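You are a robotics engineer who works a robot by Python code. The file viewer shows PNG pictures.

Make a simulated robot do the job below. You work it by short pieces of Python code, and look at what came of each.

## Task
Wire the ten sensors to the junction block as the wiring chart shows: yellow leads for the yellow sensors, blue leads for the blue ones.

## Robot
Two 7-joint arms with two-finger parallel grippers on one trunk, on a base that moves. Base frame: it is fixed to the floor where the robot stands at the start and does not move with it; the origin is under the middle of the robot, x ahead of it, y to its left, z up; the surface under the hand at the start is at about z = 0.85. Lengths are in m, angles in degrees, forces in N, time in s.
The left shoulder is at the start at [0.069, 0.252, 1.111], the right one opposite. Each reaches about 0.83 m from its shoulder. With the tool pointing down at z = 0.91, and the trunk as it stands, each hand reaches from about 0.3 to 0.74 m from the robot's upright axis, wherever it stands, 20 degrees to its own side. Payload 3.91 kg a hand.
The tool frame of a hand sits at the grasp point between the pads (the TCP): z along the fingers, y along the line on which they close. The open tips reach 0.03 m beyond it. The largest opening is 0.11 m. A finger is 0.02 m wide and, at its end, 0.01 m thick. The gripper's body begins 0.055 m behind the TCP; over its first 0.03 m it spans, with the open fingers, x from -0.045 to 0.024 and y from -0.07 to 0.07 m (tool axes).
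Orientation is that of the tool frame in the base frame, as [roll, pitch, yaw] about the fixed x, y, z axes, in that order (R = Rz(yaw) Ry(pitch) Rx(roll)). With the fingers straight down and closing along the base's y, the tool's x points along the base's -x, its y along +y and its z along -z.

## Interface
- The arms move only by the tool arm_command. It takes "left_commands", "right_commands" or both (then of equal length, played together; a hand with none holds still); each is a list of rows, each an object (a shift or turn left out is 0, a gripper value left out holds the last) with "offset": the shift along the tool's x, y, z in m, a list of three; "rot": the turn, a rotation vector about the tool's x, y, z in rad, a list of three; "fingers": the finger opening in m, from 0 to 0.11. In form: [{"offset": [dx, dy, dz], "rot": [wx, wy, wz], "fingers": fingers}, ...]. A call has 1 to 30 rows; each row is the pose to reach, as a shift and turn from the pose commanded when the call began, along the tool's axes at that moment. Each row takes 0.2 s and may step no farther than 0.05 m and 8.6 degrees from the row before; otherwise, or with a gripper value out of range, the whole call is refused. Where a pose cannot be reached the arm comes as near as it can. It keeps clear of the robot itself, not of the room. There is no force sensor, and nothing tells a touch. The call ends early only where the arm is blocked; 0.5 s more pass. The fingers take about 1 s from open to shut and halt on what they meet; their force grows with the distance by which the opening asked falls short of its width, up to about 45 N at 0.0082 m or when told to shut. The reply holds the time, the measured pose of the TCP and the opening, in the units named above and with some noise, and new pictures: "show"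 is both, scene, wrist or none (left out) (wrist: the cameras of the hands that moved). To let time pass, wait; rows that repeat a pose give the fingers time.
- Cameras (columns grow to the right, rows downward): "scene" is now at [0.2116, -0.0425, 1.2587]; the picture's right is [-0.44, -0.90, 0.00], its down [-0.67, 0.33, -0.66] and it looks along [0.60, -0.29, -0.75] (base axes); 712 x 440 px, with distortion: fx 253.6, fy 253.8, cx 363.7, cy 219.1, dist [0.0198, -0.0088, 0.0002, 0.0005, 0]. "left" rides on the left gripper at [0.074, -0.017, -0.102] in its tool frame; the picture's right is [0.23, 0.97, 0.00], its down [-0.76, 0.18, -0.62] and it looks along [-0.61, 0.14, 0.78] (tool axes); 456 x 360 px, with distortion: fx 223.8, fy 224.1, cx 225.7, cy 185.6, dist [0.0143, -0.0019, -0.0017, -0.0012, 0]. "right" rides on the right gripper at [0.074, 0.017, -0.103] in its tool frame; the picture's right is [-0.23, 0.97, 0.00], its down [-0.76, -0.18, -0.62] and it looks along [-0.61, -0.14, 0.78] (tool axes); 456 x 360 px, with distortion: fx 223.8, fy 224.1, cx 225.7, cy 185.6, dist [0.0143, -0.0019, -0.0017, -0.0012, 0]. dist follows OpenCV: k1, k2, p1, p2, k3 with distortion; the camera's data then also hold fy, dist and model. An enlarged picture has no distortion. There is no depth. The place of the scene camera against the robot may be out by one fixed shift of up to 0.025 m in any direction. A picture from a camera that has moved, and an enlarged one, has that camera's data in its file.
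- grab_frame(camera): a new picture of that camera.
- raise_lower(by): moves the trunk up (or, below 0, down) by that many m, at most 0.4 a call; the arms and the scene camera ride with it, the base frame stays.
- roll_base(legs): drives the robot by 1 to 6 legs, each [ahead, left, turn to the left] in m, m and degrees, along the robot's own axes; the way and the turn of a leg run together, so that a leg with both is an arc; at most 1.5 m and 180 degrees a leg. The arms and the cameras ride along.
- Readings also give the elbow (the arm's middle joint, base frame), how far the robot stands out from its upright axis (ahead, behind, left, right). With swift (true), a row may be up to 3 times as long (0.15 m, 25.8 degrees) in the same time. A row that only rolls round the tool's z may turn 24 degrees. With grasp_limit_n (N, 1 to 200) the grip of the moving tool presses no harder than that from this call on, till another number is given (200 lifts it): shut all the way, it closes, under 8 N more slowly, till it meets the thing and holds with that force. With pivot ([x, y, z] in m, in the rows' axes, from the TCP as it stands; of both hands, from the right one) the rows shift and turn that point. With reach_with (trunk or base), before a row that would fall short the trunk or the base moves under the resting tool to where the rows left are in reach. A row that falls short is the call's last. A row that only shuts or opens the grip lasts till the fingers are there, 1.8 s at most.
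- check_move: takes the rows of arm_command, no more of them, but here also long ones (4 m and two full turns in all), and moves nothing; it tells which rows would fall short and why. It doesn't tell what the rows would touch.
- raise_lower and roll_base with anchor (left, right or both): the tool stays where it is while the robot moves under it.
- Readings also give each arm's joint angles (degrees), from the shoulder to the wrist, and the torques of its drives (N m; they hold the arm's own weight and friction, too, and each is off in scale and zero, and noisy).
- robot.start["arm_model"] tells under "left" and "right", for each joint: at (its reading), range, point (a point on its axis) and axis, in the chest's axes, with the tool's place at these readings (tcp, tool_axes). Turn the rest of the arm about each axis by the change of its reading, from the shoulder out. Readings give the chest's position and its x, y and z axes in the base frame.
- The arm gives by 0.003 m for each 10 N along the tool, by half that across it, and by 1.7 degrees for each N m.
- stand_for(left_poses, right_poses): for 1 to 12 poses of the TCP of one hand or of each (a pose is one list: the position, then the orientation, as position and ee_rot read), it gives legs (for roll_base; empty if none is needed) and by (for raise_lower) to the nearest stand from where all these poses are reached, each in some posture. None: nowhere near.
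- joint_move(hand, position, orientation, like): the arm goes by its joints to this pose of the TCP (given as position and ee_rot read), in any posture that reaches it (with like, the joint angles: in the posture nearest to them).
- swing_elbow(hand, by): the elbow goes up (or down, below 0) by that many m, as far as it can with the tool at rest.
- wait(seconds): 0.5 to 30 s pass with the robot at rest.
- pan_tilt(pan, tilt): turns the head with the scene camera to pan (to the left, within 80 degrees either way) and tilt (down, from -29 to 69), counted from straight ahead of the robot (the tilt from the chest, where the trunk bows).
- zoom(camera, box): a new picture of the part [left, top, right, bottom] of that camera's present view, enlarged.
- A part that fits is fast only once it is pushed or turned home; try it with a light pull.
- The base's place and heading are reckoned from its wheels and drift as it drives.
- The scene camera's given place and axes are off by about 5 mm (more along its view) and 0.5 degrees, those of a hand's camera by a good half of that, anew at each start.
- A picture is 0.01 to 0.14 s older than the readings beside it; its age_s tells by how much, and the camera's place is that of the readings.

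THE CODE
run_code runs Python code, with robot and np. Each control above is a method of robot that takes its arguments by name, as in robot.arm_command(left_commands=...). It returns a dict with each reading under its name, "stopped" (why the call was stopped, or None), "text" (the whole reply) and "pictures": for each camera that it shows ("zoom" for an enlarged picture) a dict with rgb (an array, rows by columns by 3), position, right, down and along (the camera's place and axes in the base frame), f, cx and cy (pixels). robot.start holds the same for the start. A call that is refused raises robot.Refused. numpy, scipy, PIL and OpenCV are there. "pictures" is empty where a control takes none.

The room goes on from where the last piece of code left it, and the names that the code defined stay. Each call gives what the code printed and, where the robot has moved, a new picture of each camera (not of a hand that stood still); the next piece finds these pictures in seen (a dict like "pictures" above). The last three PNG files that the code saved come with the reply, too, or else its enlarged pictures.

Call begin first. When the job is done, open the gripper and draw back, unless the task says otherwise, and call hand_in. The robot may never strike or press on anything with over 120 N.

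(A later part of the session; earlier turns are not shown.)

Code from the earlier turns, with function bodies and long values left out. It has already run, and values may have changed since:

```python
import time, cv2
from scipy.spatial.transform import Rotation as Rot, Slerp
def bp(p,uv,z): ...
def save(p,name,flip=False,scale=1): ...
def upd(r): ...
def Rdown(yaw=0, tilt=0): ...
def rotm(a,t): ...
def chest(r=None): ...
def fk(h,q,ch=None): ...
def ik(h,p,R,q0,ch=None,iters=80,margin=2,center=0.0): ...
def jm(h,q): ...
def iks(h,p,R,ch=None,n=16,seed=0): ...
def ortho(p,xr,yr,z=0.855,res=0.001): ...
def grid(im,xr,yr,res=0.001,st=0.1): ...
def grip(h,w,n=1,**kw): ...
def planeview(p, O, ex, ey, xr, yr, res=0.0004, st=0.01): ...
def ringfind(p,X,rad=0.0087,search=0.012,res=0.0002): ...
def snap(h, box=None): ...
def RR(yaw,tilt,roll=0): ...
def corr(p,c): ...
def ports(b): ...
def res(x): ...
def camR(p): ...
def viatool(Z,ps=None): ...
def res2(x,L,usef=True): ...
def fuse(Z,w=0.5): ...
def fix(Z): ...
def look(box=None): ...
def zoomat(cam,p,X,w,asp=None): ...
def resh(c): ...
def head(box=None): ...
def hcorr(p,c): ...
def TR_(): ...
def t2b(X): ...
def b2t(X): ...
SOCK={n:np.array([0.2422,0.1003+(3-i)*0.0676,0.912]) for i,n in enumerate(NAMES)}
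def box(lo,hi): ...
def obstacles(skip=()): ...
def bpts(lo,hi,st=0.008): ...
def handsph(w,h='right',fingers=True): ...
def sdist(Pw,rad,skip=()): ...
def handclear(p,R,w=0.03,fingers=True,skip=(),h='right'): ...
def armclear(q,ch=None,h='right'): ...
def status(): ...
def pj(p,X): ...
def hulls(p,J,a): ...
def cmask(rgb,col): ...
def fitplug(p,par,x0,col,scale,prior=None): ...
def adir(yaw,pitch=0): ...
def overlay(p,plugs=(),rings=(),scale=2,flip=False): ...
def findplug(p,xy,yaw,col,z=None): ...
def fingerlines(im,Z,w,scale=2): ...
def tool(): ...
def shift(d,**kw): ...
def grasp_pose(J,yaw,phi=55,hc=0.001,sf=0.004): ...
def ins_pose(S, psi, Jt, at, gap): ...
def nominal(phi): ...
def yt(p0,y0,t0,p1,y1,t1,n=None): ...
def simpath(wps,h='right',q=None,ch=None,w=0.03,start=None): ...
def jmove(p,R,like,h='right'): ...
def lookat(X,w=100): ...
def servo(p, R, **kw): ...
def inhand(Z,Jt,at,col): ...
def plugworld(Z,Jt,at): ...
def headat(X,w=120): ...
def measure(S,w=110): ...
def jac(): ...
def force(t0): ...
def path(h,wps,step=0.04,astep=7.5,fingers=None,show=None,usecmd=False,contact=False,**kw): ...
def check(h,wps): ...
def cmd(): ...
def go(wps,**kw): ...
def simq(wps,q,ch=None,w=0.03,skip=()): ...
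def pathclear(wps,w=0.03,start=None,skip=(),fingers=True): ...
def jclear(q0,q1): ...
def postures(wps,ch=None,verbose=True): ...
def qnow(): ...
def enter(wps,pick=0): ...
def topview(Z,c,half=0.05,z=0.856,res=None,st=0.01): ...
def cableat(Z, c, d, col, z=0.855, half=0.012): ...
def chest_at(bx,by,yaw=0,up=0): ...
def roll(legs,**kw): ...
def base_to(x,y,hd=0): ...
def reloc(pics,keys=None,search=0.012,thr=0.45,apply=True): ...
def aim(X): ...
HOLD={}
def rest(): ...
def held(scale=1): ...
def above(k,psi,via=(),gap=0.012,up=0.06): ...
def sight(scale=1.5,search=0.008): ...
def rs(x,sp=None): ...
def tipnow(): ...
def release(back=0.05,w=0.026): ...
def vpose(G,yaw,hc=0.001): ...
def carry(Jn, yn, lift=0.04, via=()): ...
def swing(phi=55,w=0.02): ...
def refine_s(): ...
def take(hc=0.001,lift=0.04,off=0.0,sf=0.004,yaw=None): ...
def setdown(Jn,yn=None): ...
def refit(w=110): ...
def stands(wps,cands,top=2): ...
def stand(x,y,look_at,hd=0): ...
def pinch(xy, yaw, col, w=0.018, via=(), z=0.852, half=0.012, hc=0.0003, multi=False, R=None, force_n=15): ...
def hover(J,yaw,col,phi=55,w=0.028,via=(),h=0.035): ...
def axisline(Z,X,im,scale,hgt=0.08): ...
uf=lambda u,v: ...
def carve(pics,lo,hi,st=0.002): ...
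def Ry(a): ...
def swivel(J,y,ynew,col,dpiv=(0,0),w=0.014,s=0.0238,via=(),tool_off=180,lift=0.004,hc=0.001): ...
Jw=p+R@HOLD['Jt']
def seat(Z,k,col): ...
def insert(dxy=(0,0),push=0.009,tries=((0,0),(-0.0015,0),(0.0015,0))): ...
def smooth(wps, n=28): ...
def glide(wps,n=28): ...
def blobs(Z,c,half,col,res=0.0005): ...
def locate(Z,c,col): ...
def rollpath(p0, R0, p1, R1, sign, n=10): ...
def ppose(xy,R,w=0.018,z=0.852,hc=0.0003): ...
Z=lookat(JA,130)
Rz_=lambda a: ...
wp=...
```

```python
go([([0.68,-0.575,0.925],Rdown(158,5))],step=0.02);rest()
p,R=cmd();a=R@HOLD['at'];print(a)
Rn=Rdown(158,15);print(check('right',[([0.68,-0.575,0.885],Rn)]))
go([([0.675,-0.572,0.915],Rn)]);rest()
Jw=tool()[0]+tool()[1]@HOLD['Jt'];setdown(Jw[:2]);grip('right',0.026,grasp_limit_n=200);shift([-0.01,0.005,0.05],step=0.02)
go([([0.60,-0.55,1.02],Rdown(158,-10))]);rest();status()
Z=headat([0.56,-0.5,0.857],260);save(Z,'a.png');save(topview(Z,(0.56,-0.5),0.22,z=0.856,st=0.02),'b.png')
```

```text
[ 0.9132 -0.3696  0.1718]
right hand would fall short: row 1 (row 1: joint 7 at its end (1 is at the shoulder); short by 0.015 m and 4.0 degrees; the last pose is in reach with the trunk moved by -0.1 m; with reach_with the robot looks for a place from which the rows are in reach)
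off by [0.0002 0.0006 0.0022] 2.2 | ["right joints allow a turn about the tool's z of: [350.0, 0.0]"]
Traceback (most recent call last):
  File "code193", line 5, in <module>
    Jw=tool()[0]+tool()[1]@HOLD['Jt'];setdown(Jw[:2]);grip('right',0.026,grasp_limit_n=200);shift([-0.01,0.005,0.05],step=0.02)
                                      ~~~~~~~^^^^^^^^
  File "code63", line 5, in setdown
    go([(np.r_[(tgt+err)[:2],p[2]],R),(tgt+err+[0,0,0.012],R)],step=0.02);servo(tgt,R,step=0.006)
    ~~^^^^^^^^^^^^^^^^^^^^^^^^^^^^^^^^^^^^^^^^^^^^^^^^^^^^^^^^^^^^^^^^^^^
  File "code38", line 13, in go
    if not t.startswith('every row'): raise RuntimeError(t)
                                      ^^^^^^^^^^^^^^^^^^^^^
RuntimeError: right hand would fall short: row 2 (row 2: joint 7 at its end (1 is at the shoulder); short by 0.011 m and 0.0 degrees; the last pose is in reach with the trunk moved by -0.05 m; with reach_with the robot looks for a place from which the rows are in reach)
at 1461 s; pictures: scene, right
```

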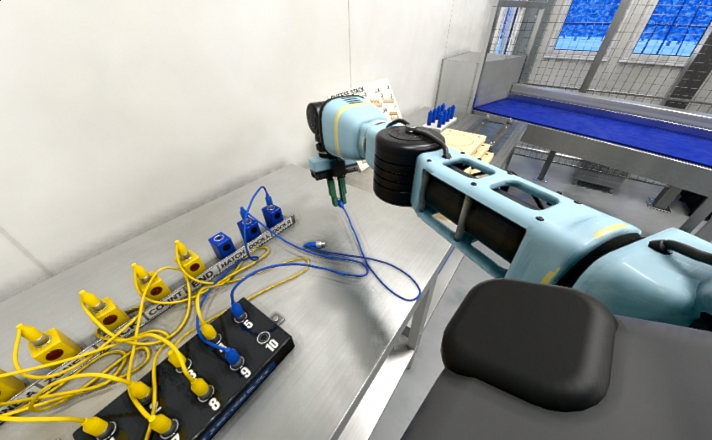

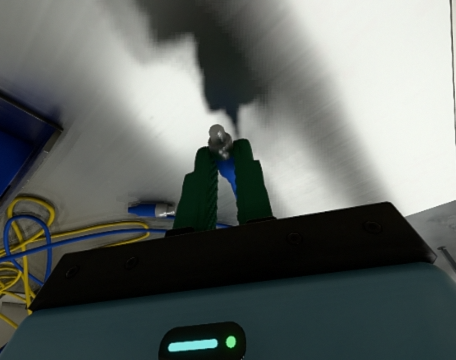

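```python
Rn=Rdown(138,14)
wp=[([0.665,-0.565,0.915],Rn),([0.665,-0.565,0.884],Rn)];print(simq(wp,qnow()),check('right',wp))
go(wp[:1]);rest()
Jw=tool()[0]+tool()[1]@HOLD['Jt'];setdown(Jw[:2]);grip('right',0.026,grasp_limit_n=200);shift([-0.005,0.005,0.05],step=0.02)
go([([0.60,-0.55,1.02],Rdown(138,-10))]);rest();status()
Z=headat([0.56,-0.5,0.857],260);save(Z,'a.png');save(topview(Z,(0.56,-0.5),0.22,z=0.856,st=0.02),'b.png')
```

```text
{'q': array([ 111.,   36.,  -85.,   29.,   94.,  -97., -145.]), 'err': 0.0, 'M': array([56., 56., 62., 22., 70., 14., 15.]), 'arm': (0.155, 'cheese')} every row is in reach
off by [0.0009 0.0002 0.0013] 2.3 | ["right joints allow a turn about the tool's z of: [310.0, -30.0]"]
off by [ 0.0005 -0.0012  0.0033] 2.3 | ["right joints allow a turn about the tool's z of: [310.0, -30.0]"]
off by [-0.0001 -0.0007  0.002 ] 2.3 | ["right joints allow a turn about the tool's z of: [310.0, -30.0]"]
off by [ 0.0003 -0.0001  0.0016] 2.4 | ["right joints allow a turn about the tool's z of: [310.0, -30.0]"]
off by [-0.0036  0.0017 -0.0008] 2.5 | ["right joints allow a turn about the tool's z of: [280.0, -60.0]"]
t 1468.0 p [ 0.5965 -0.5482  1.0192] eul [-179.1, -12.2, -42.0] w 0.0254 q [ 122.   64.  -83.   92.   81.  -96. -111.] clear (0.1374, 'table') (0.2315, 'cheese')
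at 1468 s; pictures: scene, right, a.png, b.png
```

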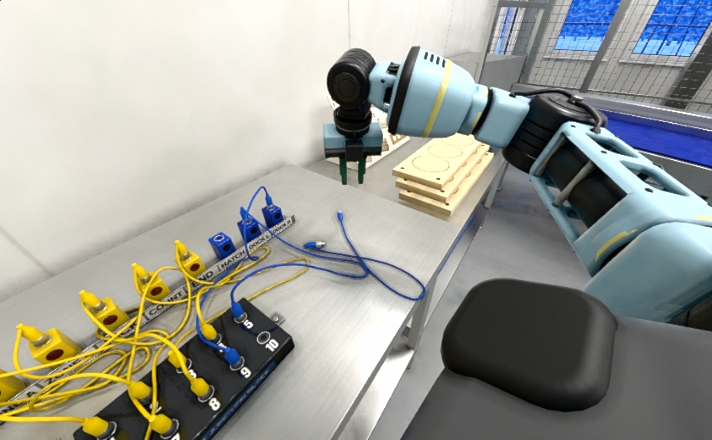

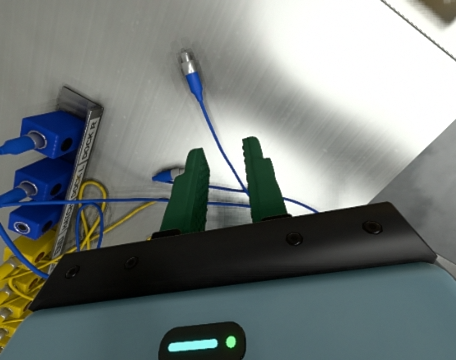

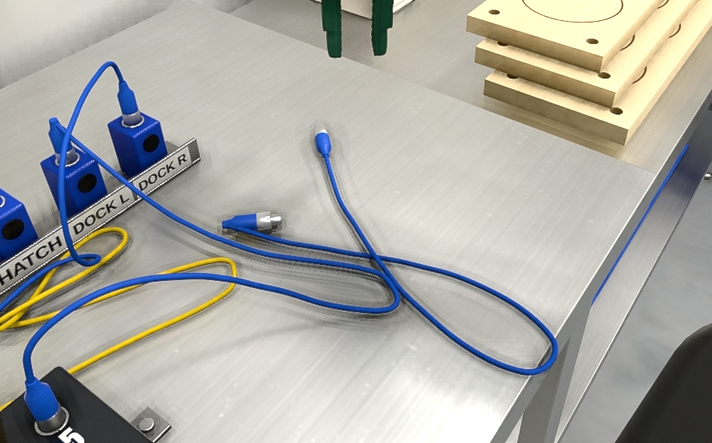

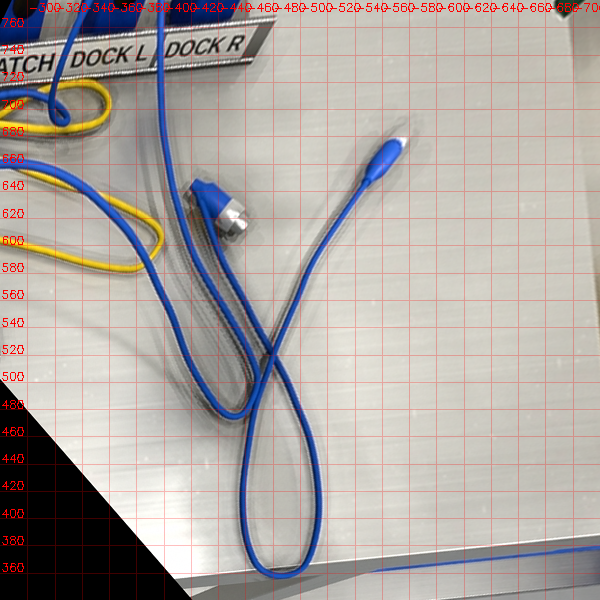

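```python
stand(0.04,-0.19,[0.6,-0.4,0.87]);status()
Z=lookat([0.672,-0.568,0.857],130);JA,yA,sA=findplug(Z,[0.672,-0.568],-40,'b');print(JA,yA,sA)
save(overlay(Z,[(JA,adir(yA))],scale=1),'c.png');assert sA>0.3
pg,Rg=grasp_pose(JA,yA,50);p0,R0=cmd()
via=rollpath(p0,R0,pg+[0,0,0.14],Rg,0,n=4)
im=hover(JA,yA,'b',phi=50,w=0.026,via=via);save(im,'a.png');status()
```

```text
base [0.0404, -0.1898, -0.2] [0.593, 0.295, 0.545, 0.606]
reloc ['HATCH', 10] shift [1.5 1. ] turn 0.21 rms 0.03
t 1471.6 p [ 0.5852 -0.6375  1.0193] eul [-179.1, -12.2, -42.0] w 0.0254 q [ 122.   64.  -83.   92.   81.  -96. -111.] clear (0.1089, 'cheese') (0.1984, 'cheese')
[ 0.6681 -0.5653  0.8575] -37.94215865252549 0.45
{'q': array([108.,  50., -99., 103.,  29., -82., -78.]), 'err': 0.0, 'M': array([47., 73., 48., 37., 91., 22., 66.]), 'arm': (0.1001, 'table')} (0.036, 'table') (0.0909, 'label')
plug [ 0.6674 -0.565   0.8575] -36.9 0.53 w 0.0254
t 1475.6 p [ 0.6472 -0.5494  0.913 ] eul [179.9, -50.0, -38.1] w 0.0254 q [109.  52. -95. 105.  32. -85. -81.] clear (0.036, 'table') (0.136, 'table')
at 1476 s; pictures: scene, right, left, c.png, a.png
```

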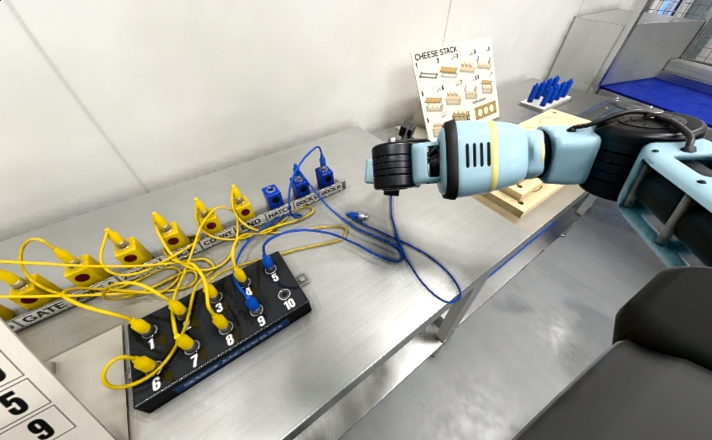

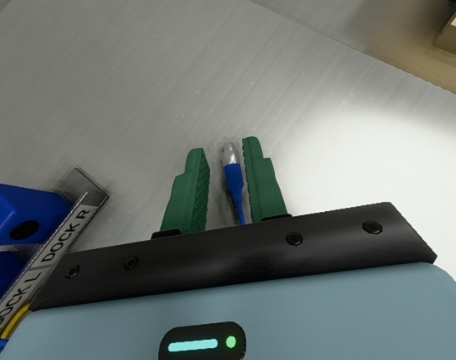

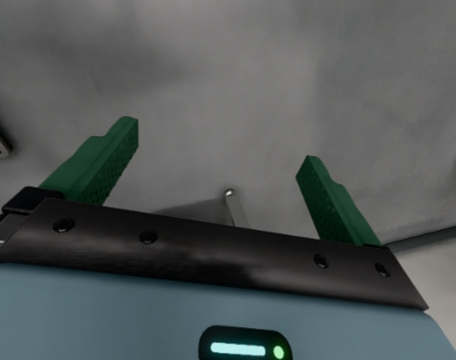

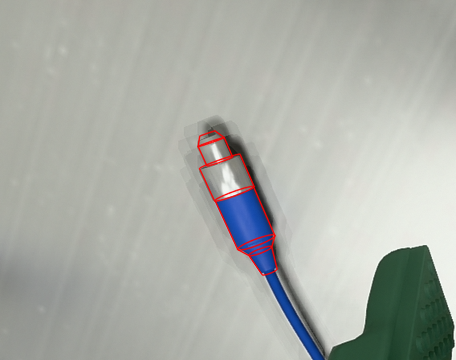

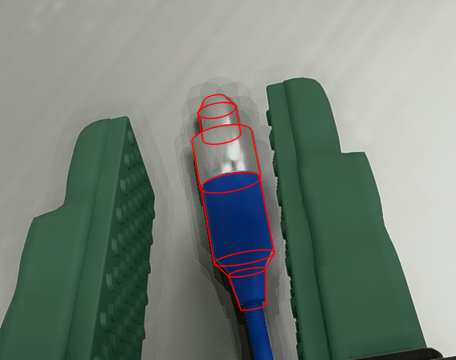

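```python
im=take();save(im,'a.png');status()
p0,R0=cmd();y0=HOLD['yaw']+180
go([([0.64,-0.55,1.03],R0)])
wp=yt([0.64,-0.55,1.03],y0,-50,[0.64,-0.55,1.1],80,5)
print(simq(wp,qnow()),pathclear(wp,0.014));go(wp)
wp=yt([0.64,-0.55,1.1],80,5,[0.66,-0.57,1.28],10,55)
print(simq(wp,qnow()),pathclear(wp,0.014));go(wp);rest();status()
base_to(-0.02,-0.19,0);aim([0.6,-0.45,0.9]);status()
p0,R0=cmd()
wp=yt(p0,10,55,[0.60,-0.57,1.45],-5,80)+yt([0.60,-0.57,1.45],-5,80,[0.61,-0.59,1.55],-5,90)
print(simq(wp,qnow()));go(wp,step=0.015);rest();upd(robot.wait(seconds=2));status();save(head(),'b.png')
```

```text
pre-grip [ 0.6  0.3 32.9] [0.642 0.01  0.766] 0.47 dz 0.2
width 0.0133
ds 0.2 finger corner at s 3.6
t 1478.8 p [ 0.646  -0.55    0.9176] eul [-180.0, -50.0, -37.0] w 0.0133 q [111.  52. -96. 106.  33. -85. -82.] clear (0.0407, 'table') (0.139, 'table')
{'q': array([ 136.,   44.,  -93.,   66.,  102., -102.,  -57.]), 'err': 0.0, 'M': array([34., 65., 54., 39., 62., 10., 84.]), 'arm': (0.1974, 'cheese')} (0.1564, 'table')
{'q': array([140.,  58., -74.,  87.,  81., -74.,  21.]), 'err': 0.0, 'M': array([ 30.,  67.,  65.,  57.,  59.,  10., 121.]), 'arm': (0.236, 'cheese')} (0.1941, 'plugDOCK R')
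t 1486.5 p [ 0.6586 -0.5689  1.279 ] eul [179.9, 55.3, -169.9] w 0.0133 q [139.  59. -73.  88.  81. -73.  21.] clear (0.2961, 'sign') (0.265, 'cheese')
base [-0.0215, -0.1904, -0.3] [0.654, 0.294, 0.545, 0.592]
t 1489.8 p [ 0.5989 -0.5685  1.2813] eul [180.0, 55.0, -169.8] w 0.0133 q [139.  58. -73.  88.  81. -74.  21.] clear (0.328, 'sign') (0.3014, 'cheese')
{'q': array([150.,  38., -56.,  61.,  50., -65.,  20.]), 'err': 0.0, 'M': array([ 20.,  61.,  76.,  57.,  87.,  42., 140.]), 'arm': (0.3049, 'cheese')}
t 1496.8 p [ 0.6082 -0.5894  1.55  ] eul [-52.3, 89.7, -57.1] w 0.0133 q [156.  41. -70.  62.  57. -60.  24.] clear (0.4156, 'wall') (0.3452, 'table')
at 1497 s; pictures: scene, right, left, a.png, b.png
```

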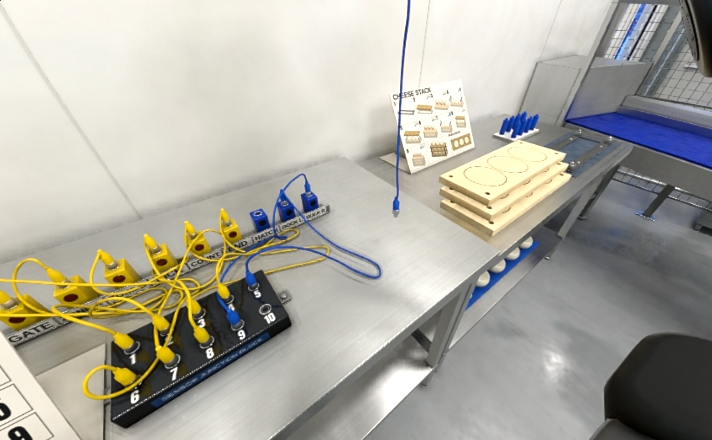

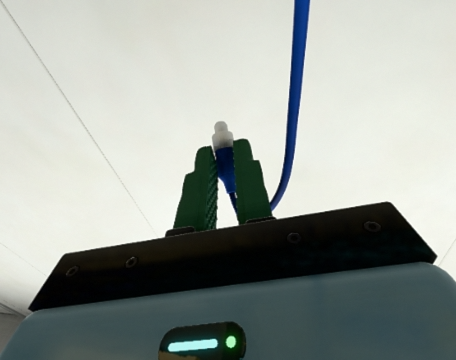

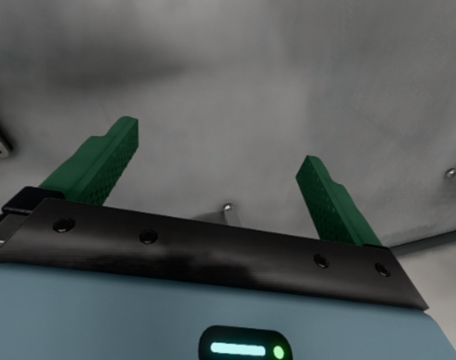

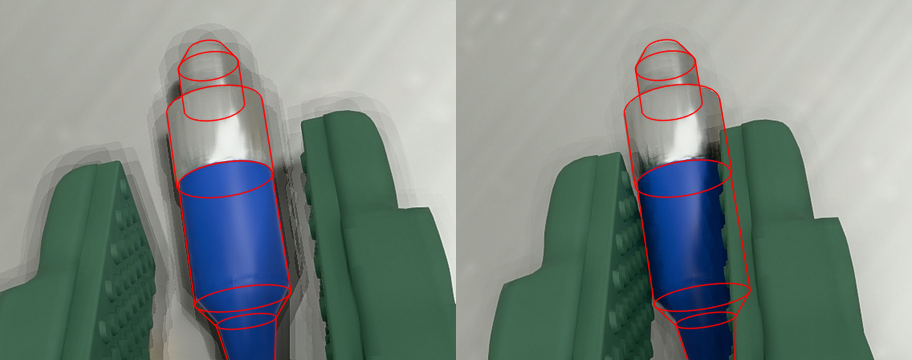

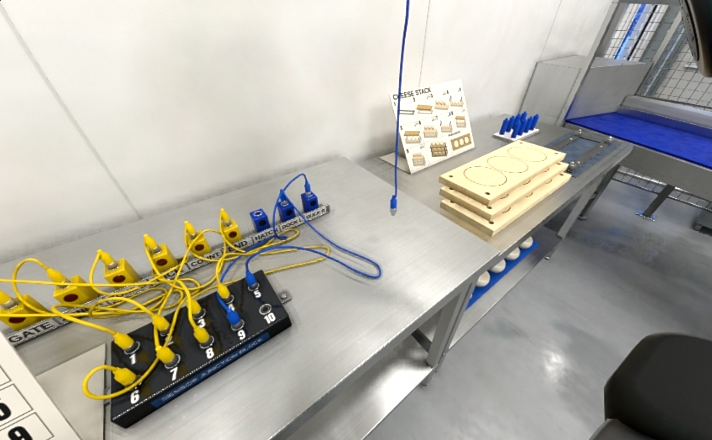

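```python
wp=[([0.56,-0.575,1.515],Rdown(-5,86)),([0.50,-0.545,1.45],Rdown(-3,78)),([0.45,-0.49,1.31],Rdown(5,62)),([0.44,-0.38,1.14],Rdown(12,45))]
glide(wp);rest();status();aim([0.55,-0.35,0.87]);save(head(),'b.png')
reloc([headat(t2b([0.12,-0.14,0.9]),260)])
im=above(10,12,via=[([0.46,-0.27,1.04],Rdown(12,40))]);save(im,'a.png')
```

```text
{'q': array([128.,  54., -69., 134.,  73., -90.,  66.]), 'err': 0.0, 'M': array([ 16.,  68.,  78.,  10.,  88.,  23., 106.]), 'arm': (0.2602, 'cheese')} (0.2459, 'plug5')
t 1506.8 p [ 0.4396 -0.3795  1.1393] eul [-179.9, 45.0, -168.2] w 0.0133 q [133.  55. -74. 134.  74. -87.  68.] clear (0.2432, 'plug5') (0.276, 'cheese')
reloc ['HATCH', 10] shift [-0.  -0.2] turn 0.02 rms 0.06
{'q': array([114.,  27., -98., 121.,  42., -80.,  88.]), 'err': 0.0, 'M': array([39., 50., 49., 10., 94., 28., 84.]), 'arm': (0.1452, 'plug9')} (0.0214, 'plug9') (0.0161, 'plug9')
t 1512.2 p [ 0.4775 -0.2378  0.945 ] eul [-179.9, 40.1, -168.0] w 0.0133 q [114.  27. -93. 122.  45. -83.  86.] clear (0.0221, 'plug9') (0.1683, 'plug9')
ring [-1.1 -0.4  0. ] 0.74 tip-ring mm [ 0.6  0.2 10.3] tilt [ 0.2 -0. ]
at 1512 s; pictures: scene, right, b.png, a.png
```

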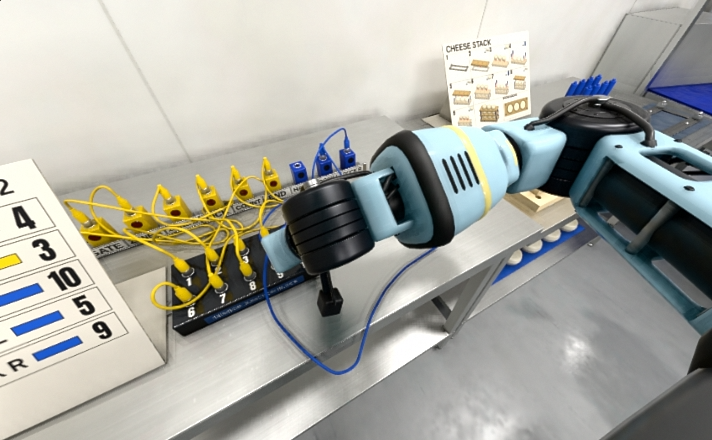

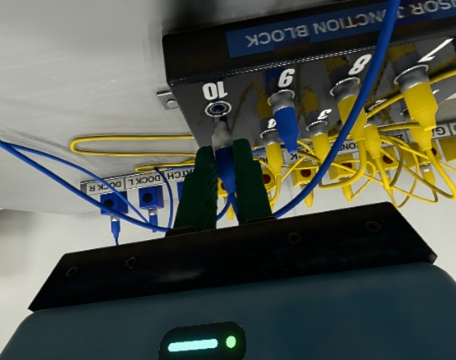

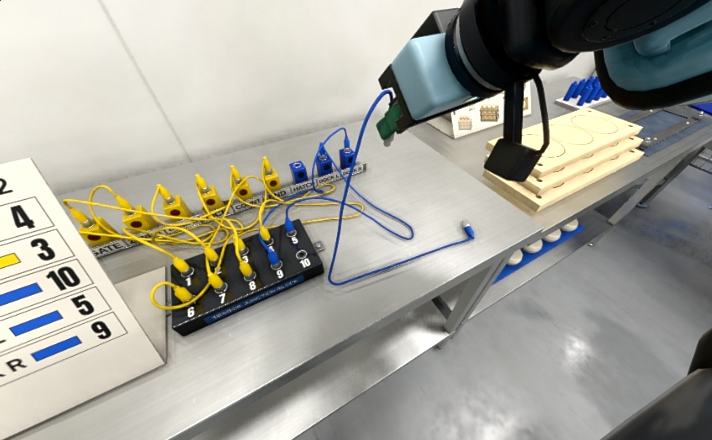

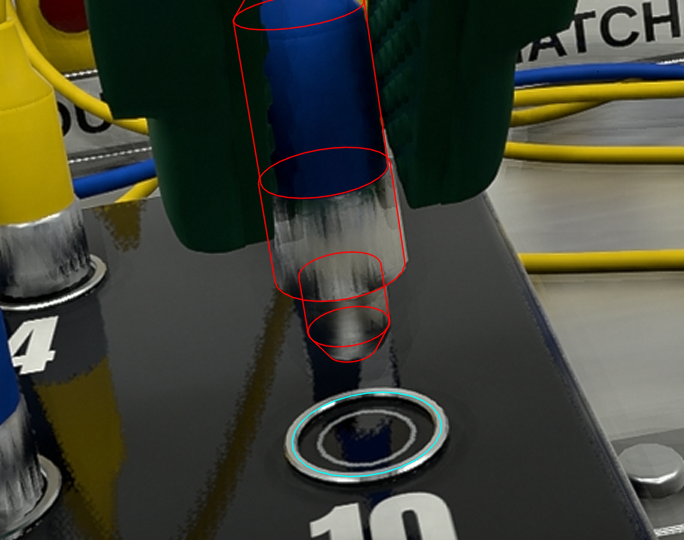

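```python
im=insert();save(im,'a.png')
if HOLD['ok']:
    im=release(w=0.024);save(np.ascontiguousarray(im),'b.png');shift([0,-0.01,0.08],step=0.02)
    go([([0.47,-0.22,1.15],Rdown(15,44))]);status();aim([0.48,-0.4,0.87]);Zb=headat([0.45,-0.42,0.857],330);save(Zb,'c.png')
```

```text
sightings [[0.8, 0.2], [-0.4, 0.1], [0.2, -0.3], [-0.6, -0.0]]
[('in', [1.4, 0.2, -4.8], [0.9, -0.5, 6.0]), ('push', [0.2, 0.2, -10.6], [-0.0, -2.3, 18.9]), ('pull', [0.2, 0.3, -10.6], [-1.4, -0.1, -10.5]), ('again', [0.6, 0.9, -9.8], [-1.7, -2.1, 8.8])]
seated and fast: True
t 1532.0 p [ 0.4681 -0.2208  1.1503] eul [-179.9, 43.9, -165.2] w 0.0243 q [133.  24. -76. 117.  69. -92.  76.] clear (0.1921, 'plug10') (0.2872, 'table')
at 1534 s; pictures: scene, right, a.png, b.png, c.png
```

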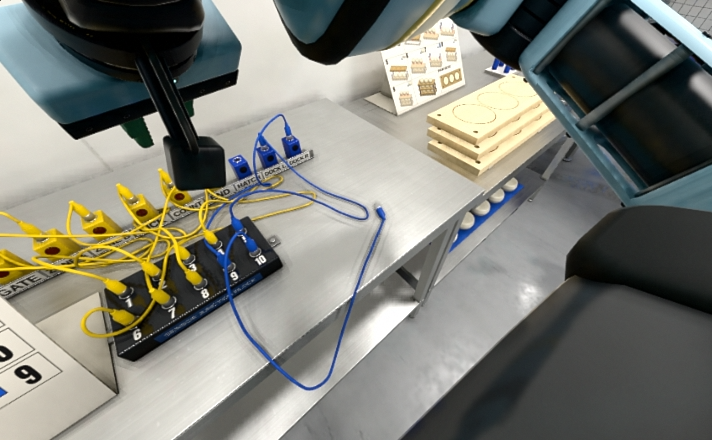

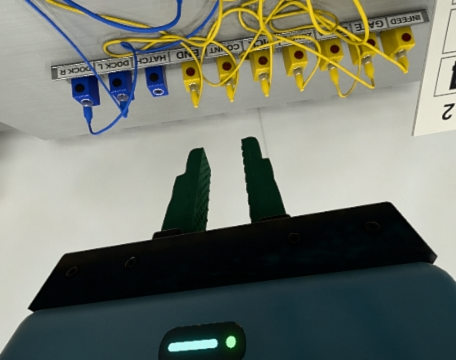

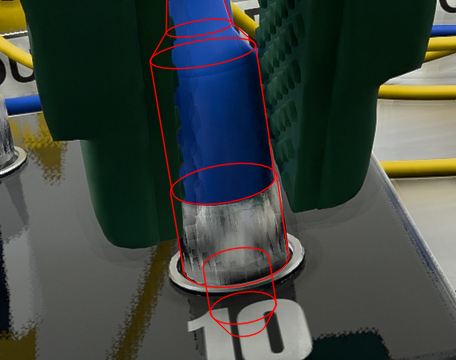

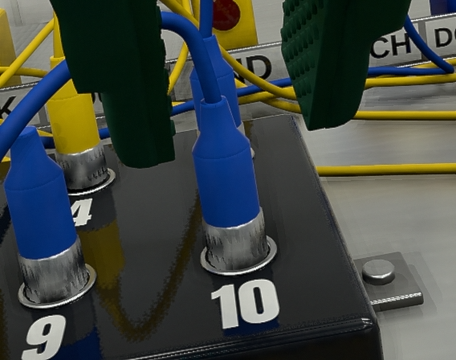

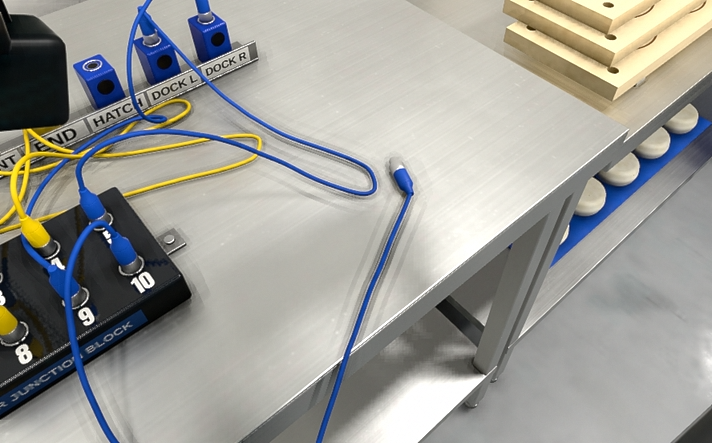

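```python
c=bp(Zb,(400,173),0.8575);print(c)
Zb=headat(c,90);JB,yB,sB=findplug(Zb,c[:2],-15,'b');print(JB,yB,sB)
save(overlay(Zb,[(JB,adir(yB))],scale=1),'b.png')
pg,Rg=grasp_pose(JB,yB,50)
stands([(pg+[0,0,0.12],Rg),(pg,Rg)],[(-0.02,-0.19),(-0.09,-0.19),(-0.09,-0.1),(-0.1,-0.03)],top=2)
```

```text
[ 0.4769 -0.4906  0.8575]
[ 0.4768 -0.4903  0.8575] -17.545374752502287 0.75
(-0.02, -0.19) []
(-0.09, -0.19) [([121, 60, -92, 128, 42, -87, -92], [107, 58, -98, 124, 24, -80, -84], 0.0, [52, 81, 49, 16, 127, 30, 82], 0.1054, 40), ([116, 59, -85, 128, -140, 89, 85], [106, 58, -96, 124, -157, 80, 95], 0.0, [57, 81, 51, 16, 7, 28, 77], 0.1054, 4)]
(-0.09, -0.1) [([116, 74, -86, 126, 43, -76, -105], [102, 71, -92, 122, 24, -67, -93], 0.0, [58, 74, 55, 19, 127, 42, 71], 0.1054, 40), ([76, 66, -39, 126, 38, -86, -117], [64, 66, -47, 122, 22, -73, -109], 0.0, [98, 80, 100, 19, 131, 33, 58], 0.1054, 35)]
(-0.1, -0.03) [([114, 80, -84, 119, 46, -66, -115], [101, 78, -90, 115, 28, -55, -101], 0.0, [59, 67, 57, 26, 122, 52, 60], 0.1054, 36), ([69, 73, -31, 119, 43, -75, -125], [56, 72, -38, 115, 28, -62, -115], 0.0, [106, 73, 109, 26, 126, 45, 51], 0.1054, 31)]
at 1534 s; pictures: b.png
```

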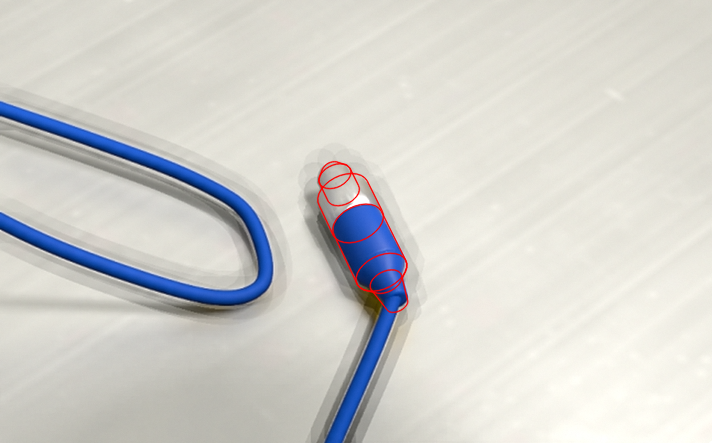

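```python
p0,R0=cmd();go(yt(p0,15,44,[0.54,-0.42,1.15],60,22))
base_to(-0.095,-0.12,0);aim([0.5,-0.4,0.87]);status()
Zb=headat(JB,80);JB,yB,sB=findplug(Zb,JB[:2],yB,'b');print(JB,yB,sB);assert sB>0.5
pg,Rg=grasp_pose(JB,yB,50);p0,R0=cmd()
w1=yt(p0,60,22,[0.46,-0.44,1.09],105,-12);w2=yt([0.46,-0.44,1.09],105,-12,pg+[0.01,0,0.13],yB+180,-50)
print(simq(w1+w2,qnow()),pathclear(w1+w2,0.026))
go(w1)
im=hover(JB,yB,'b',phi=50,w=0.024,via=w2);save(im,'a.png');status()
```

```text
base [-0.0914, -0.1168, -0.4] [0.61, 0.295, 0.545, 0.541]
t 1539.1 p [ 0.4669 -0.3511  1.1496] eul [179.9, 22.3, -120.1] w 0.0243 q [127.  44. -69.  88. 102. -96. -12.] clear (0.2149, 'plug10') (0.2928, 'table')
[ 0.4767 -0.4905  0.8575] -17.65174308271063 0.83
{'q': array([ 130.,   68., -104.,  123.,   43.,  -74.,  -98.]), 'err': 0.0, 'M': array([30., 66., 43., 21., 61.,  8., 74.]), 'arm': (0.2317, 'table')} (0.131, 'table')
{'q': array([ 110.,   66., -105.,  121.,   22.,  -68.,  -86.]), 'err': 0.0, 'M': array([29., 69., 42., 19., 73., 13., 74.]), 'arm': (0.1054, 'table')} (0.036, 'table') (0.1535, 'block')
plug [ 0.4768 -0.4907  0.8575] -16.4 0.52 w 0.0243
t 1545.9 p [ 0.4529 -0.4817  0.9141] eul [180.0, -50.0, -17.4] w 0.0243 q [ 123.   66. -114.  123.   28.  -67.  -86.] clear (0.0372, 'table') (0.139, 'table')
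at 1546 s; pictures: scene, right, left, a.png
```

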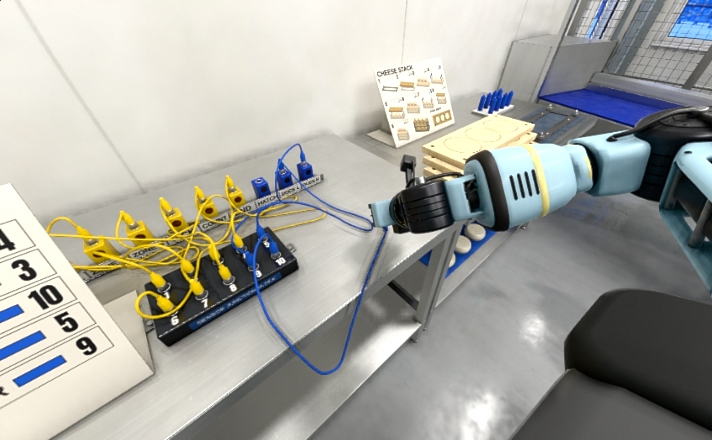

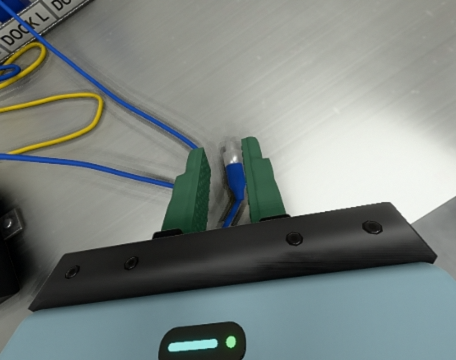

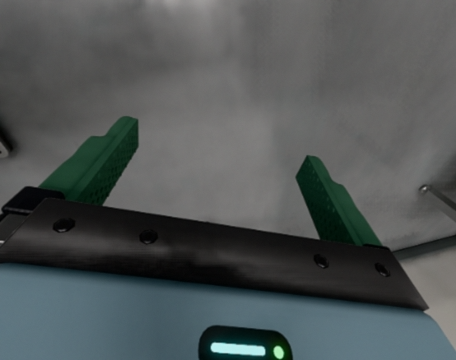

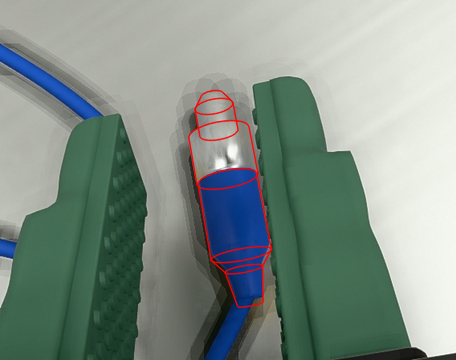

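```python
im=take();save(im,'a.png');status()
S=t2b(SOCK['HATCH']);print(S)
for psi in (-20,-10,0,15,30):
    pi,Ri=ins_pose(S,psi,HOLD['Jt'],HOLD['at'],-0.0106)
    print(psi,pi,handclear(pi,Ri,0.024,skip=('HATCH',)))
    stands([(pi+[0,0,0.09],Ri),(pi,Ri)],[(0.1,-0.12),(0.1,-0.05)],top=1)
p0,R0=cmd();y0=HOLD['yaw']+180
go([([0.48,-0.47,1.03],R0)])
wp=yt([0.48,-0.47,1.03],y0,-50,[0.49,-0.45,1.1],80,5)
print(simq(wp,qnow()),pathclear(wp,0.014));go(wp)
wp=yt([0.49,-0.45,1.1],80,5,[0.49,-0.40,1.24],25,55)+yt([0.49,-0.40,1.24],25,55,[0.48,-0.33,1.39],10,78)
print(simq(wp,qnow()),pathclear(wp,0.014));go(wp);rest();status()
aim([0.55,-0.25,0.98]);save(head(),'b.png')
```

```text
pre-grip [ 0.8  0.2 32.6] [0.643 0.008 0.766] 0.45 dz -0.1
width 0.0131
ds -0.2 finger corner at s 4.1
t 1548.9 p [ 0.4516 -0.4829  0.9171] eul [-180.0, -50.0, -16.3] w 0.0131 q [ 124.   67. -114.  123.   29.  -66.  -88.] clear (0.0402, 'table') (0.1442, 'table')
[ 0.7471 -0.286   0.913 ]
-20 [ 0.728  -0.2791  0.9497] (0.0251, 'plugEND')
(0.1, -0.12) [([127, 29, -89, 97, 58, -92, 85], [120, 30, -94, 98, 50, -86, 91], 0.0, [45, 53, 53, 46, 109, 25, 81], 0.1219, 35)]
(0.1, -0.05) [([125, 40, -85, 101, 56, -90, 79], [117, 40, -91, 102, 48, -84, 85], 0.0, [48, 63, 56, 42, 110, 27, 87], 0.1219, 37)]
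-10 [ 0.7271 -0.2825  0.9497] (0.0274, 'END')
(0.1, -0.12) [([124, 33, -84, 100, 57, -88, 75], [116, 34, -90, 101, 48, -81, 81], 0.0, [48, 57, 57, 42, 110, 29, 91], 0.1226, 39)]
(0.1, -0.05) [([122, 43, -82, 103, 57, -85, 69], [114, 44, -86, 104, 48, -78, 74], 0.0, [51, 67, 61, 40, 110, 32, 98], 0.1226, 40)]
0 [ 0.7268 -0.286   0.9497] (0.0282, 'END')
(0.1, -0.12) [([122, 37, -81, 102, 58, -82, 65], [113, 38, -86, 103, 49, -76, 70], 0.0, [51, 61, 61, 41, 109, 35, 102], 0.1278, 40)]
(0.1, -0.05) [([120, 47, -79, 104, 60, -79, 57], [111, 48, -83, 105, 51, -72, 62], 0.0, [53, 70, 64, 39, 107, 38, 110], 0.1278, 40)]
15 [ 0.7274 -0.2913  0.9497] (0.0279, 'DOCK L')
(0.1, -0.12) [([119, 42, -78, 102, 64, -74, 47], [111, 43, -82, 104, 55, -66, 51], 0.0, [54, 65, 65, 40, 103, 44, 121], 0.1431, 40)]
(0.1, -0.05) [([118, 51, -77, 103, 68, -71, 39], [109, 52, -80, 104, 59, -62, 42], 0.0, [55, 74, 67, 40, 99, 47, 130], 0.1431, 40)]
30 [ 0.7295 -0.2962  0.9497] (0.0261, 'plugDOCK L')
(0.1, -0.12) [([118, 45, -77, 99, 75, -66, 27], [109, 46, -80, 101, 66, -58, 29], 0.0, [55, 68, 67, 43, 92, 52, 143], 0.1359, 40)]
(0.1, -0.05) [([117, 53, -76, 98, 80, -65, 17], [108, 54, -79, 100, 73, -55, 18], 0.0, [56, 77, 68, 44, 86, 54, 154], 0.1359, 40)]
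{'q': array([ 137.,   45.,  -94.,   74.,  105., -100.,  -50.]), 'err': 0.0, 'M': array([33., 66., 43., 27., 59., 12., 75.]), 'arm': (0.266, 'table')} (0.1557, 'table')
{'q': array([144.,  45., -68., 104.,  59., -74.,  51.]), 'err': 0.0, 'M': array([ 26.,  68.,  56.,  39.,  53.,  17., 121.]), 'arm': (0.328, 'table')} (0.2281, 'table')
t 1558.2 p [ 0.4801 -0.3301  1.3898] eul [-179.9, 78.1, -169.6] w 0.0131 q [152.  47. -79. 104.  62. -68.  54.] clear (0.4101, 'chart') (0.3835, 'table')
at 1560 s; pictures: scene, right, a.png, b.png
```

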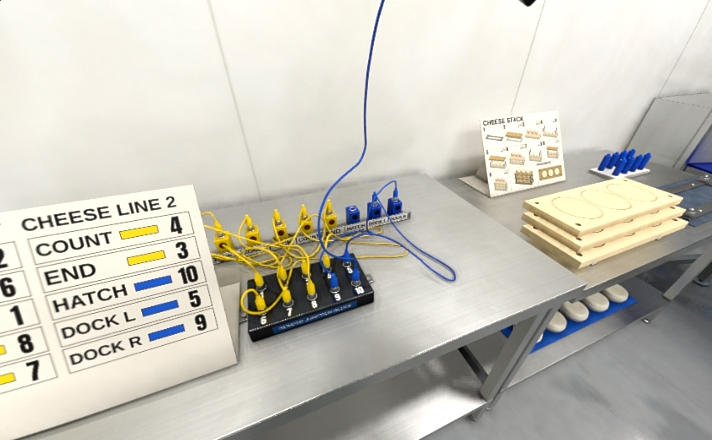

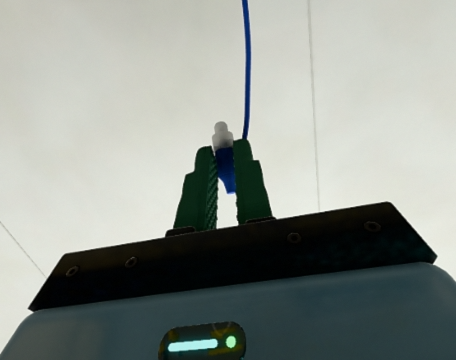

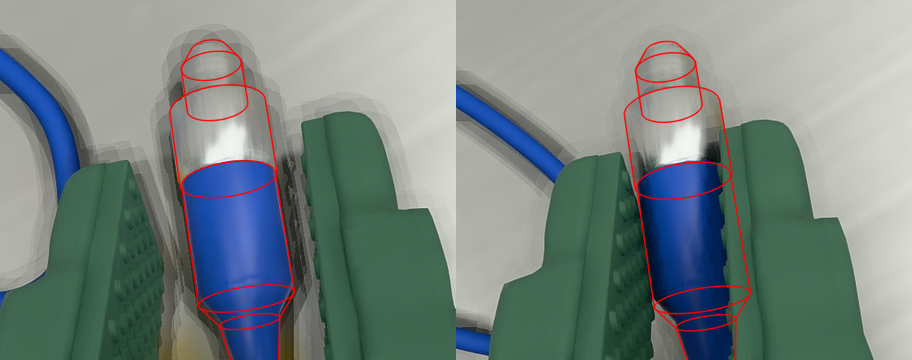

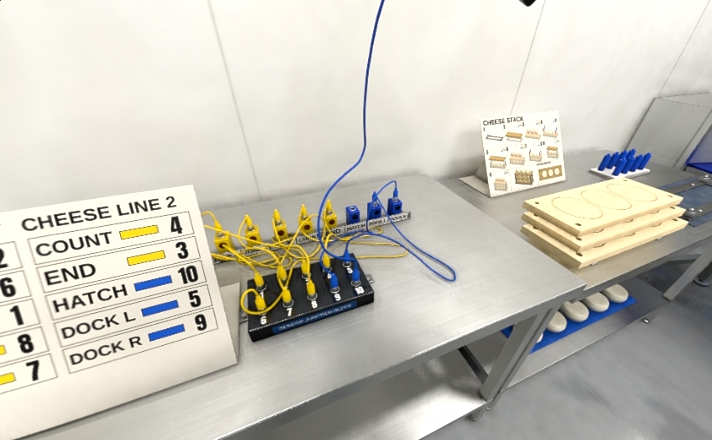

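```python
go([([0.46,-0.31,1.34],Rdown(10,70))])
base_to(0.10,-0.12,0);aim([0.65,-0.25,0.9]);status()
p0,R0=cmd()
wp=yt(p0,10,70,[0.65,-0.29,1.2],5,50)+yt([0.65,-0.29,1.2],5,50,[0.66,-0.275,1.08],0,40)
glide(wp);rest();status();save(head(),'b.png')
im=above('HATCH',-3,up=0.06);save(im,'a.png')
```

```text
base [0.0961, -0.1219, 0.0] [0.589, 0.294, 0.545, 0.544]
t 1564.7 p [ 0.6541 -0.3099  1.3412] eul [180.0, 69.9, -169.6] w 0.0131 q [151.  47. -79. 109.  66. -74.  58.] clear (0.3408, 'wall') (0.2614, 'table')
{'q': array([130.,  39., -87., 114.,  64., -85.,  75.]), 'err': 0.0, 'M': array([22., 62., 60., 29., 95., 29., 97.]), 'arm': (0.2429, 'table')} (0.1191, 'plugEND')
t 1571.1 p [ 0.6597 -0.2755  1.0791] eul [179.9, 40.1, 179.9] w 0.0131 q [134.  39. -92. 114.  66. -82.  77.] clear (0.1173, 'plugEND') (0.2475, 'plug5')
{'q': array([118.,  35., -97., 101.,  49., -71.,  78.]), 'err': 0.0, 'M': array([ 38.,  58.,  50.,  34., 100.,  35.,  94.]), 'arm': (0.117, 'plug5')} (0.0299, 'HATCH') (0.0279, 'END')
t 1573.8 p [ 0.7258 -0.2856  0.9724] eul [-179.9, 40.3, 177.4] w 0.0131 q [123.  36. -99. 102.  54. -71.  78.] clear (0.03, 'HATCH') (0.1452, 'plug5')
ring [1.1 0.4 0. ] 0.77 tip-ring mm [-1.  -0.8 11.5] tilt [ 0.3 -0.1]
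at 1574 s; pictures: scene, right, left, b.png, a.png
```

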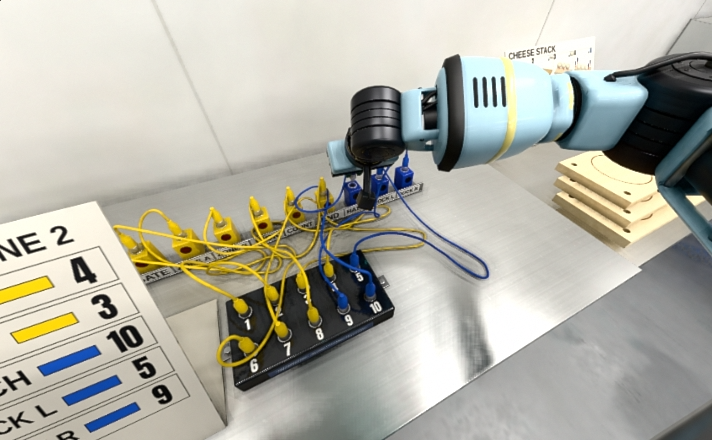

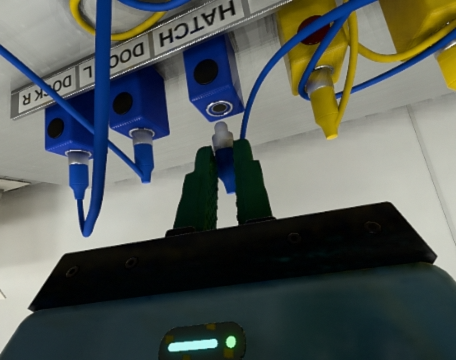

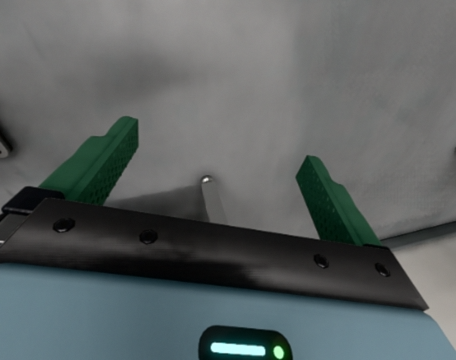

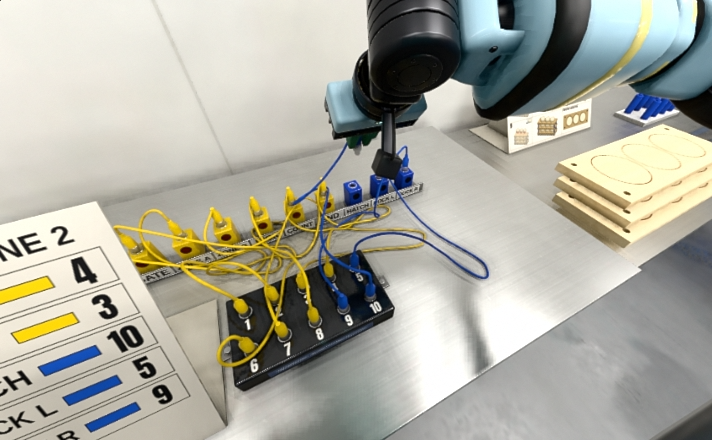

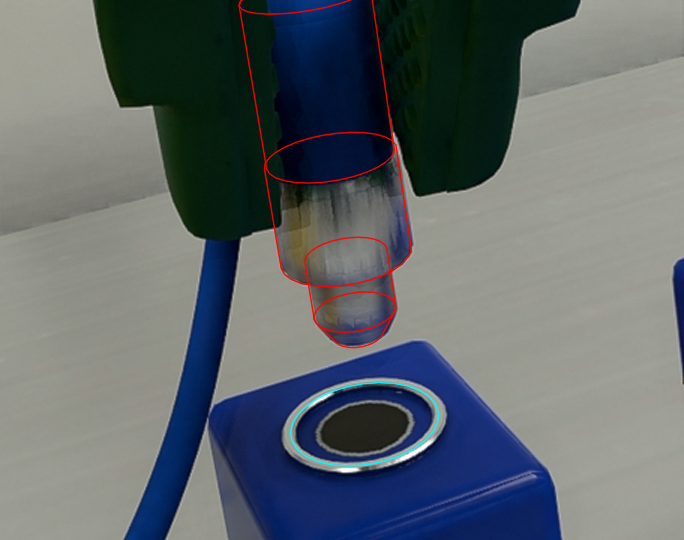

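```python
im=insert();save(im,'a.png')
if HOLD['ok']:
    im=release(w=0.024);save(np.ascontiguousarray(im),'b.png');shift([-0.01,0,0.06],step=0.02);shift([0,0,0.07],step=0.02)
    go([([0.62,-0.42,1.2],Rdown(0,42))]);status();save(headat([0.64,-0.2,0.9],260),'c.png')
```

```text
sightings [[0.1, -0.0], [0.6, -0.0], [-0.4, -0.0], [-0.3, 0.1]]
[('in', [0.4, 0.0, -4.8], [1.1, -0.5, 5.1]), ('push', [0.2, -0.2, -10.7], [-0.0, -2.1, 14.0]), ('pull', [0.1, -0.5, -9.3], [-0.6, 0.6, -11.0]), ('again', [0.6, -0.0, -10.5], [-2.0, -1.7, 7.0])]
seated and fast: True
t 1593.2 p [ 0.6195 -0.4206  1.1995] eul [179.9, 41.9, 179.9] w 0.0242 q [144.  61. -82. 115.  81. -88.  54.] clear (0.2466, 'plugDOCK R') (0.2632, 'table')
at 1593 s; pictures: scene, right, a.png, b.png, c.png
```

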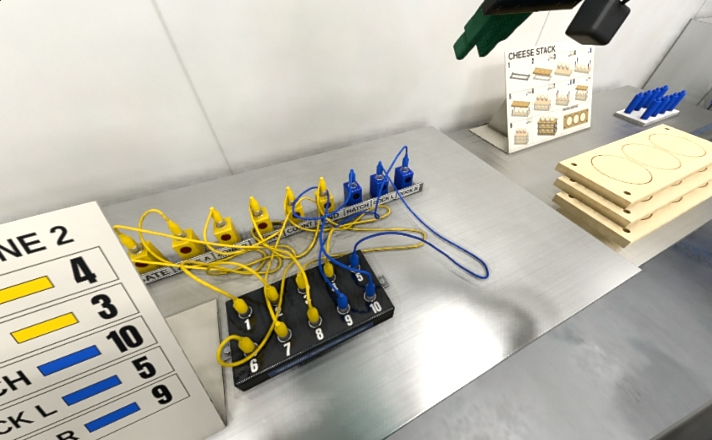

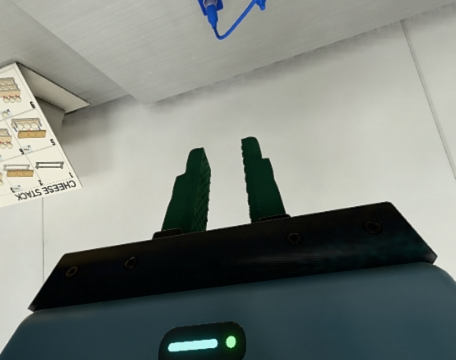

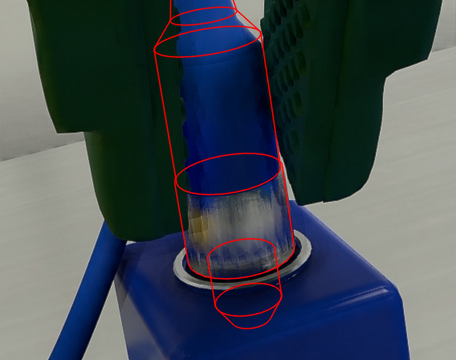

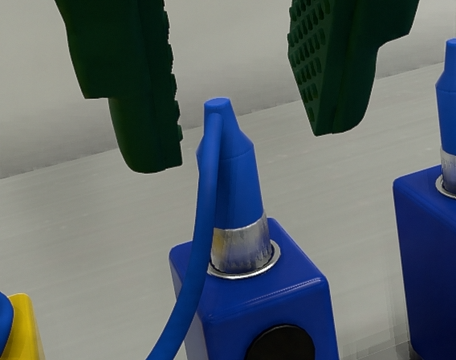

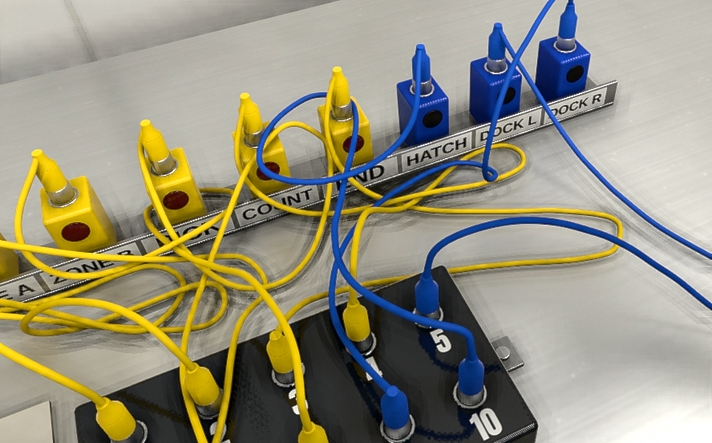

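```python
base_to(-0.03,-0.12,0);aim([0.55,-0.15,0.88]);status()
wp=[([0.45,-0.3,1.12],Rdown(5,42)),([0.44,-0.165,1.02],Rdown(5,35))]
print(simq(wp,qnow()),pathclear(wp,0.05));go(wp,fingers=0.08);rest();status()
Z=look();save(np.ascontiguousarray(Z['rgb'][::-1,::-1]),'a.png')
Z1=lookat(t2b([0.03,0.046,0.9]),170);Z2=lookat(t2b([0.03,-0.05,0.9]),170)
save(np.ascontiguousarray(cv2.resize(Z1['rgb'][::-1,::-1],None,fx=1.6,fy=1.6,interpolation=cv2.INTER_CUBIC)),'b.png')
save(np.ascontiguousarray(cv2.resize(Z2['rgb'][::-1,::-1],None,fx=1.6,fy=1.6,interpolation=cv2.INTER_CUBIC)),'c.png')
```

```text
base [-0.0268, -0.1238, -0.1] [0.547, 0.294, 0.545, 0.597]
t 1596.5 p [ 0.4938 -0.4191  1.2009] eul [179.9, 41.9, 179.8] w 0.0242 q [144.  61. -82. 115.  81. -88.  54.] clear (0.2885, 'plug10') (0.3315, 'table')
{'q': array([129.,  24., -93., 124.,  65., -89.,  96.]), 'err': 0.0, 'M': array([28., 47., 54., 13., 85., 26., 76.]), 'arm': (0.2327, 'chart')} (0.0694, 'plug8')
t 1599.6 p [ 0.4389 -0.1663  1.0185] eul [179.7, 35.1, -175.1] w 0.0794 q [130.  24. -93. 124.  65. -88.  96.] clear (0.0693, 'plug7') (0.2331, 'chart')
at 1600 s; pictures: scene, right, left, a.png, b.png, c.png
```

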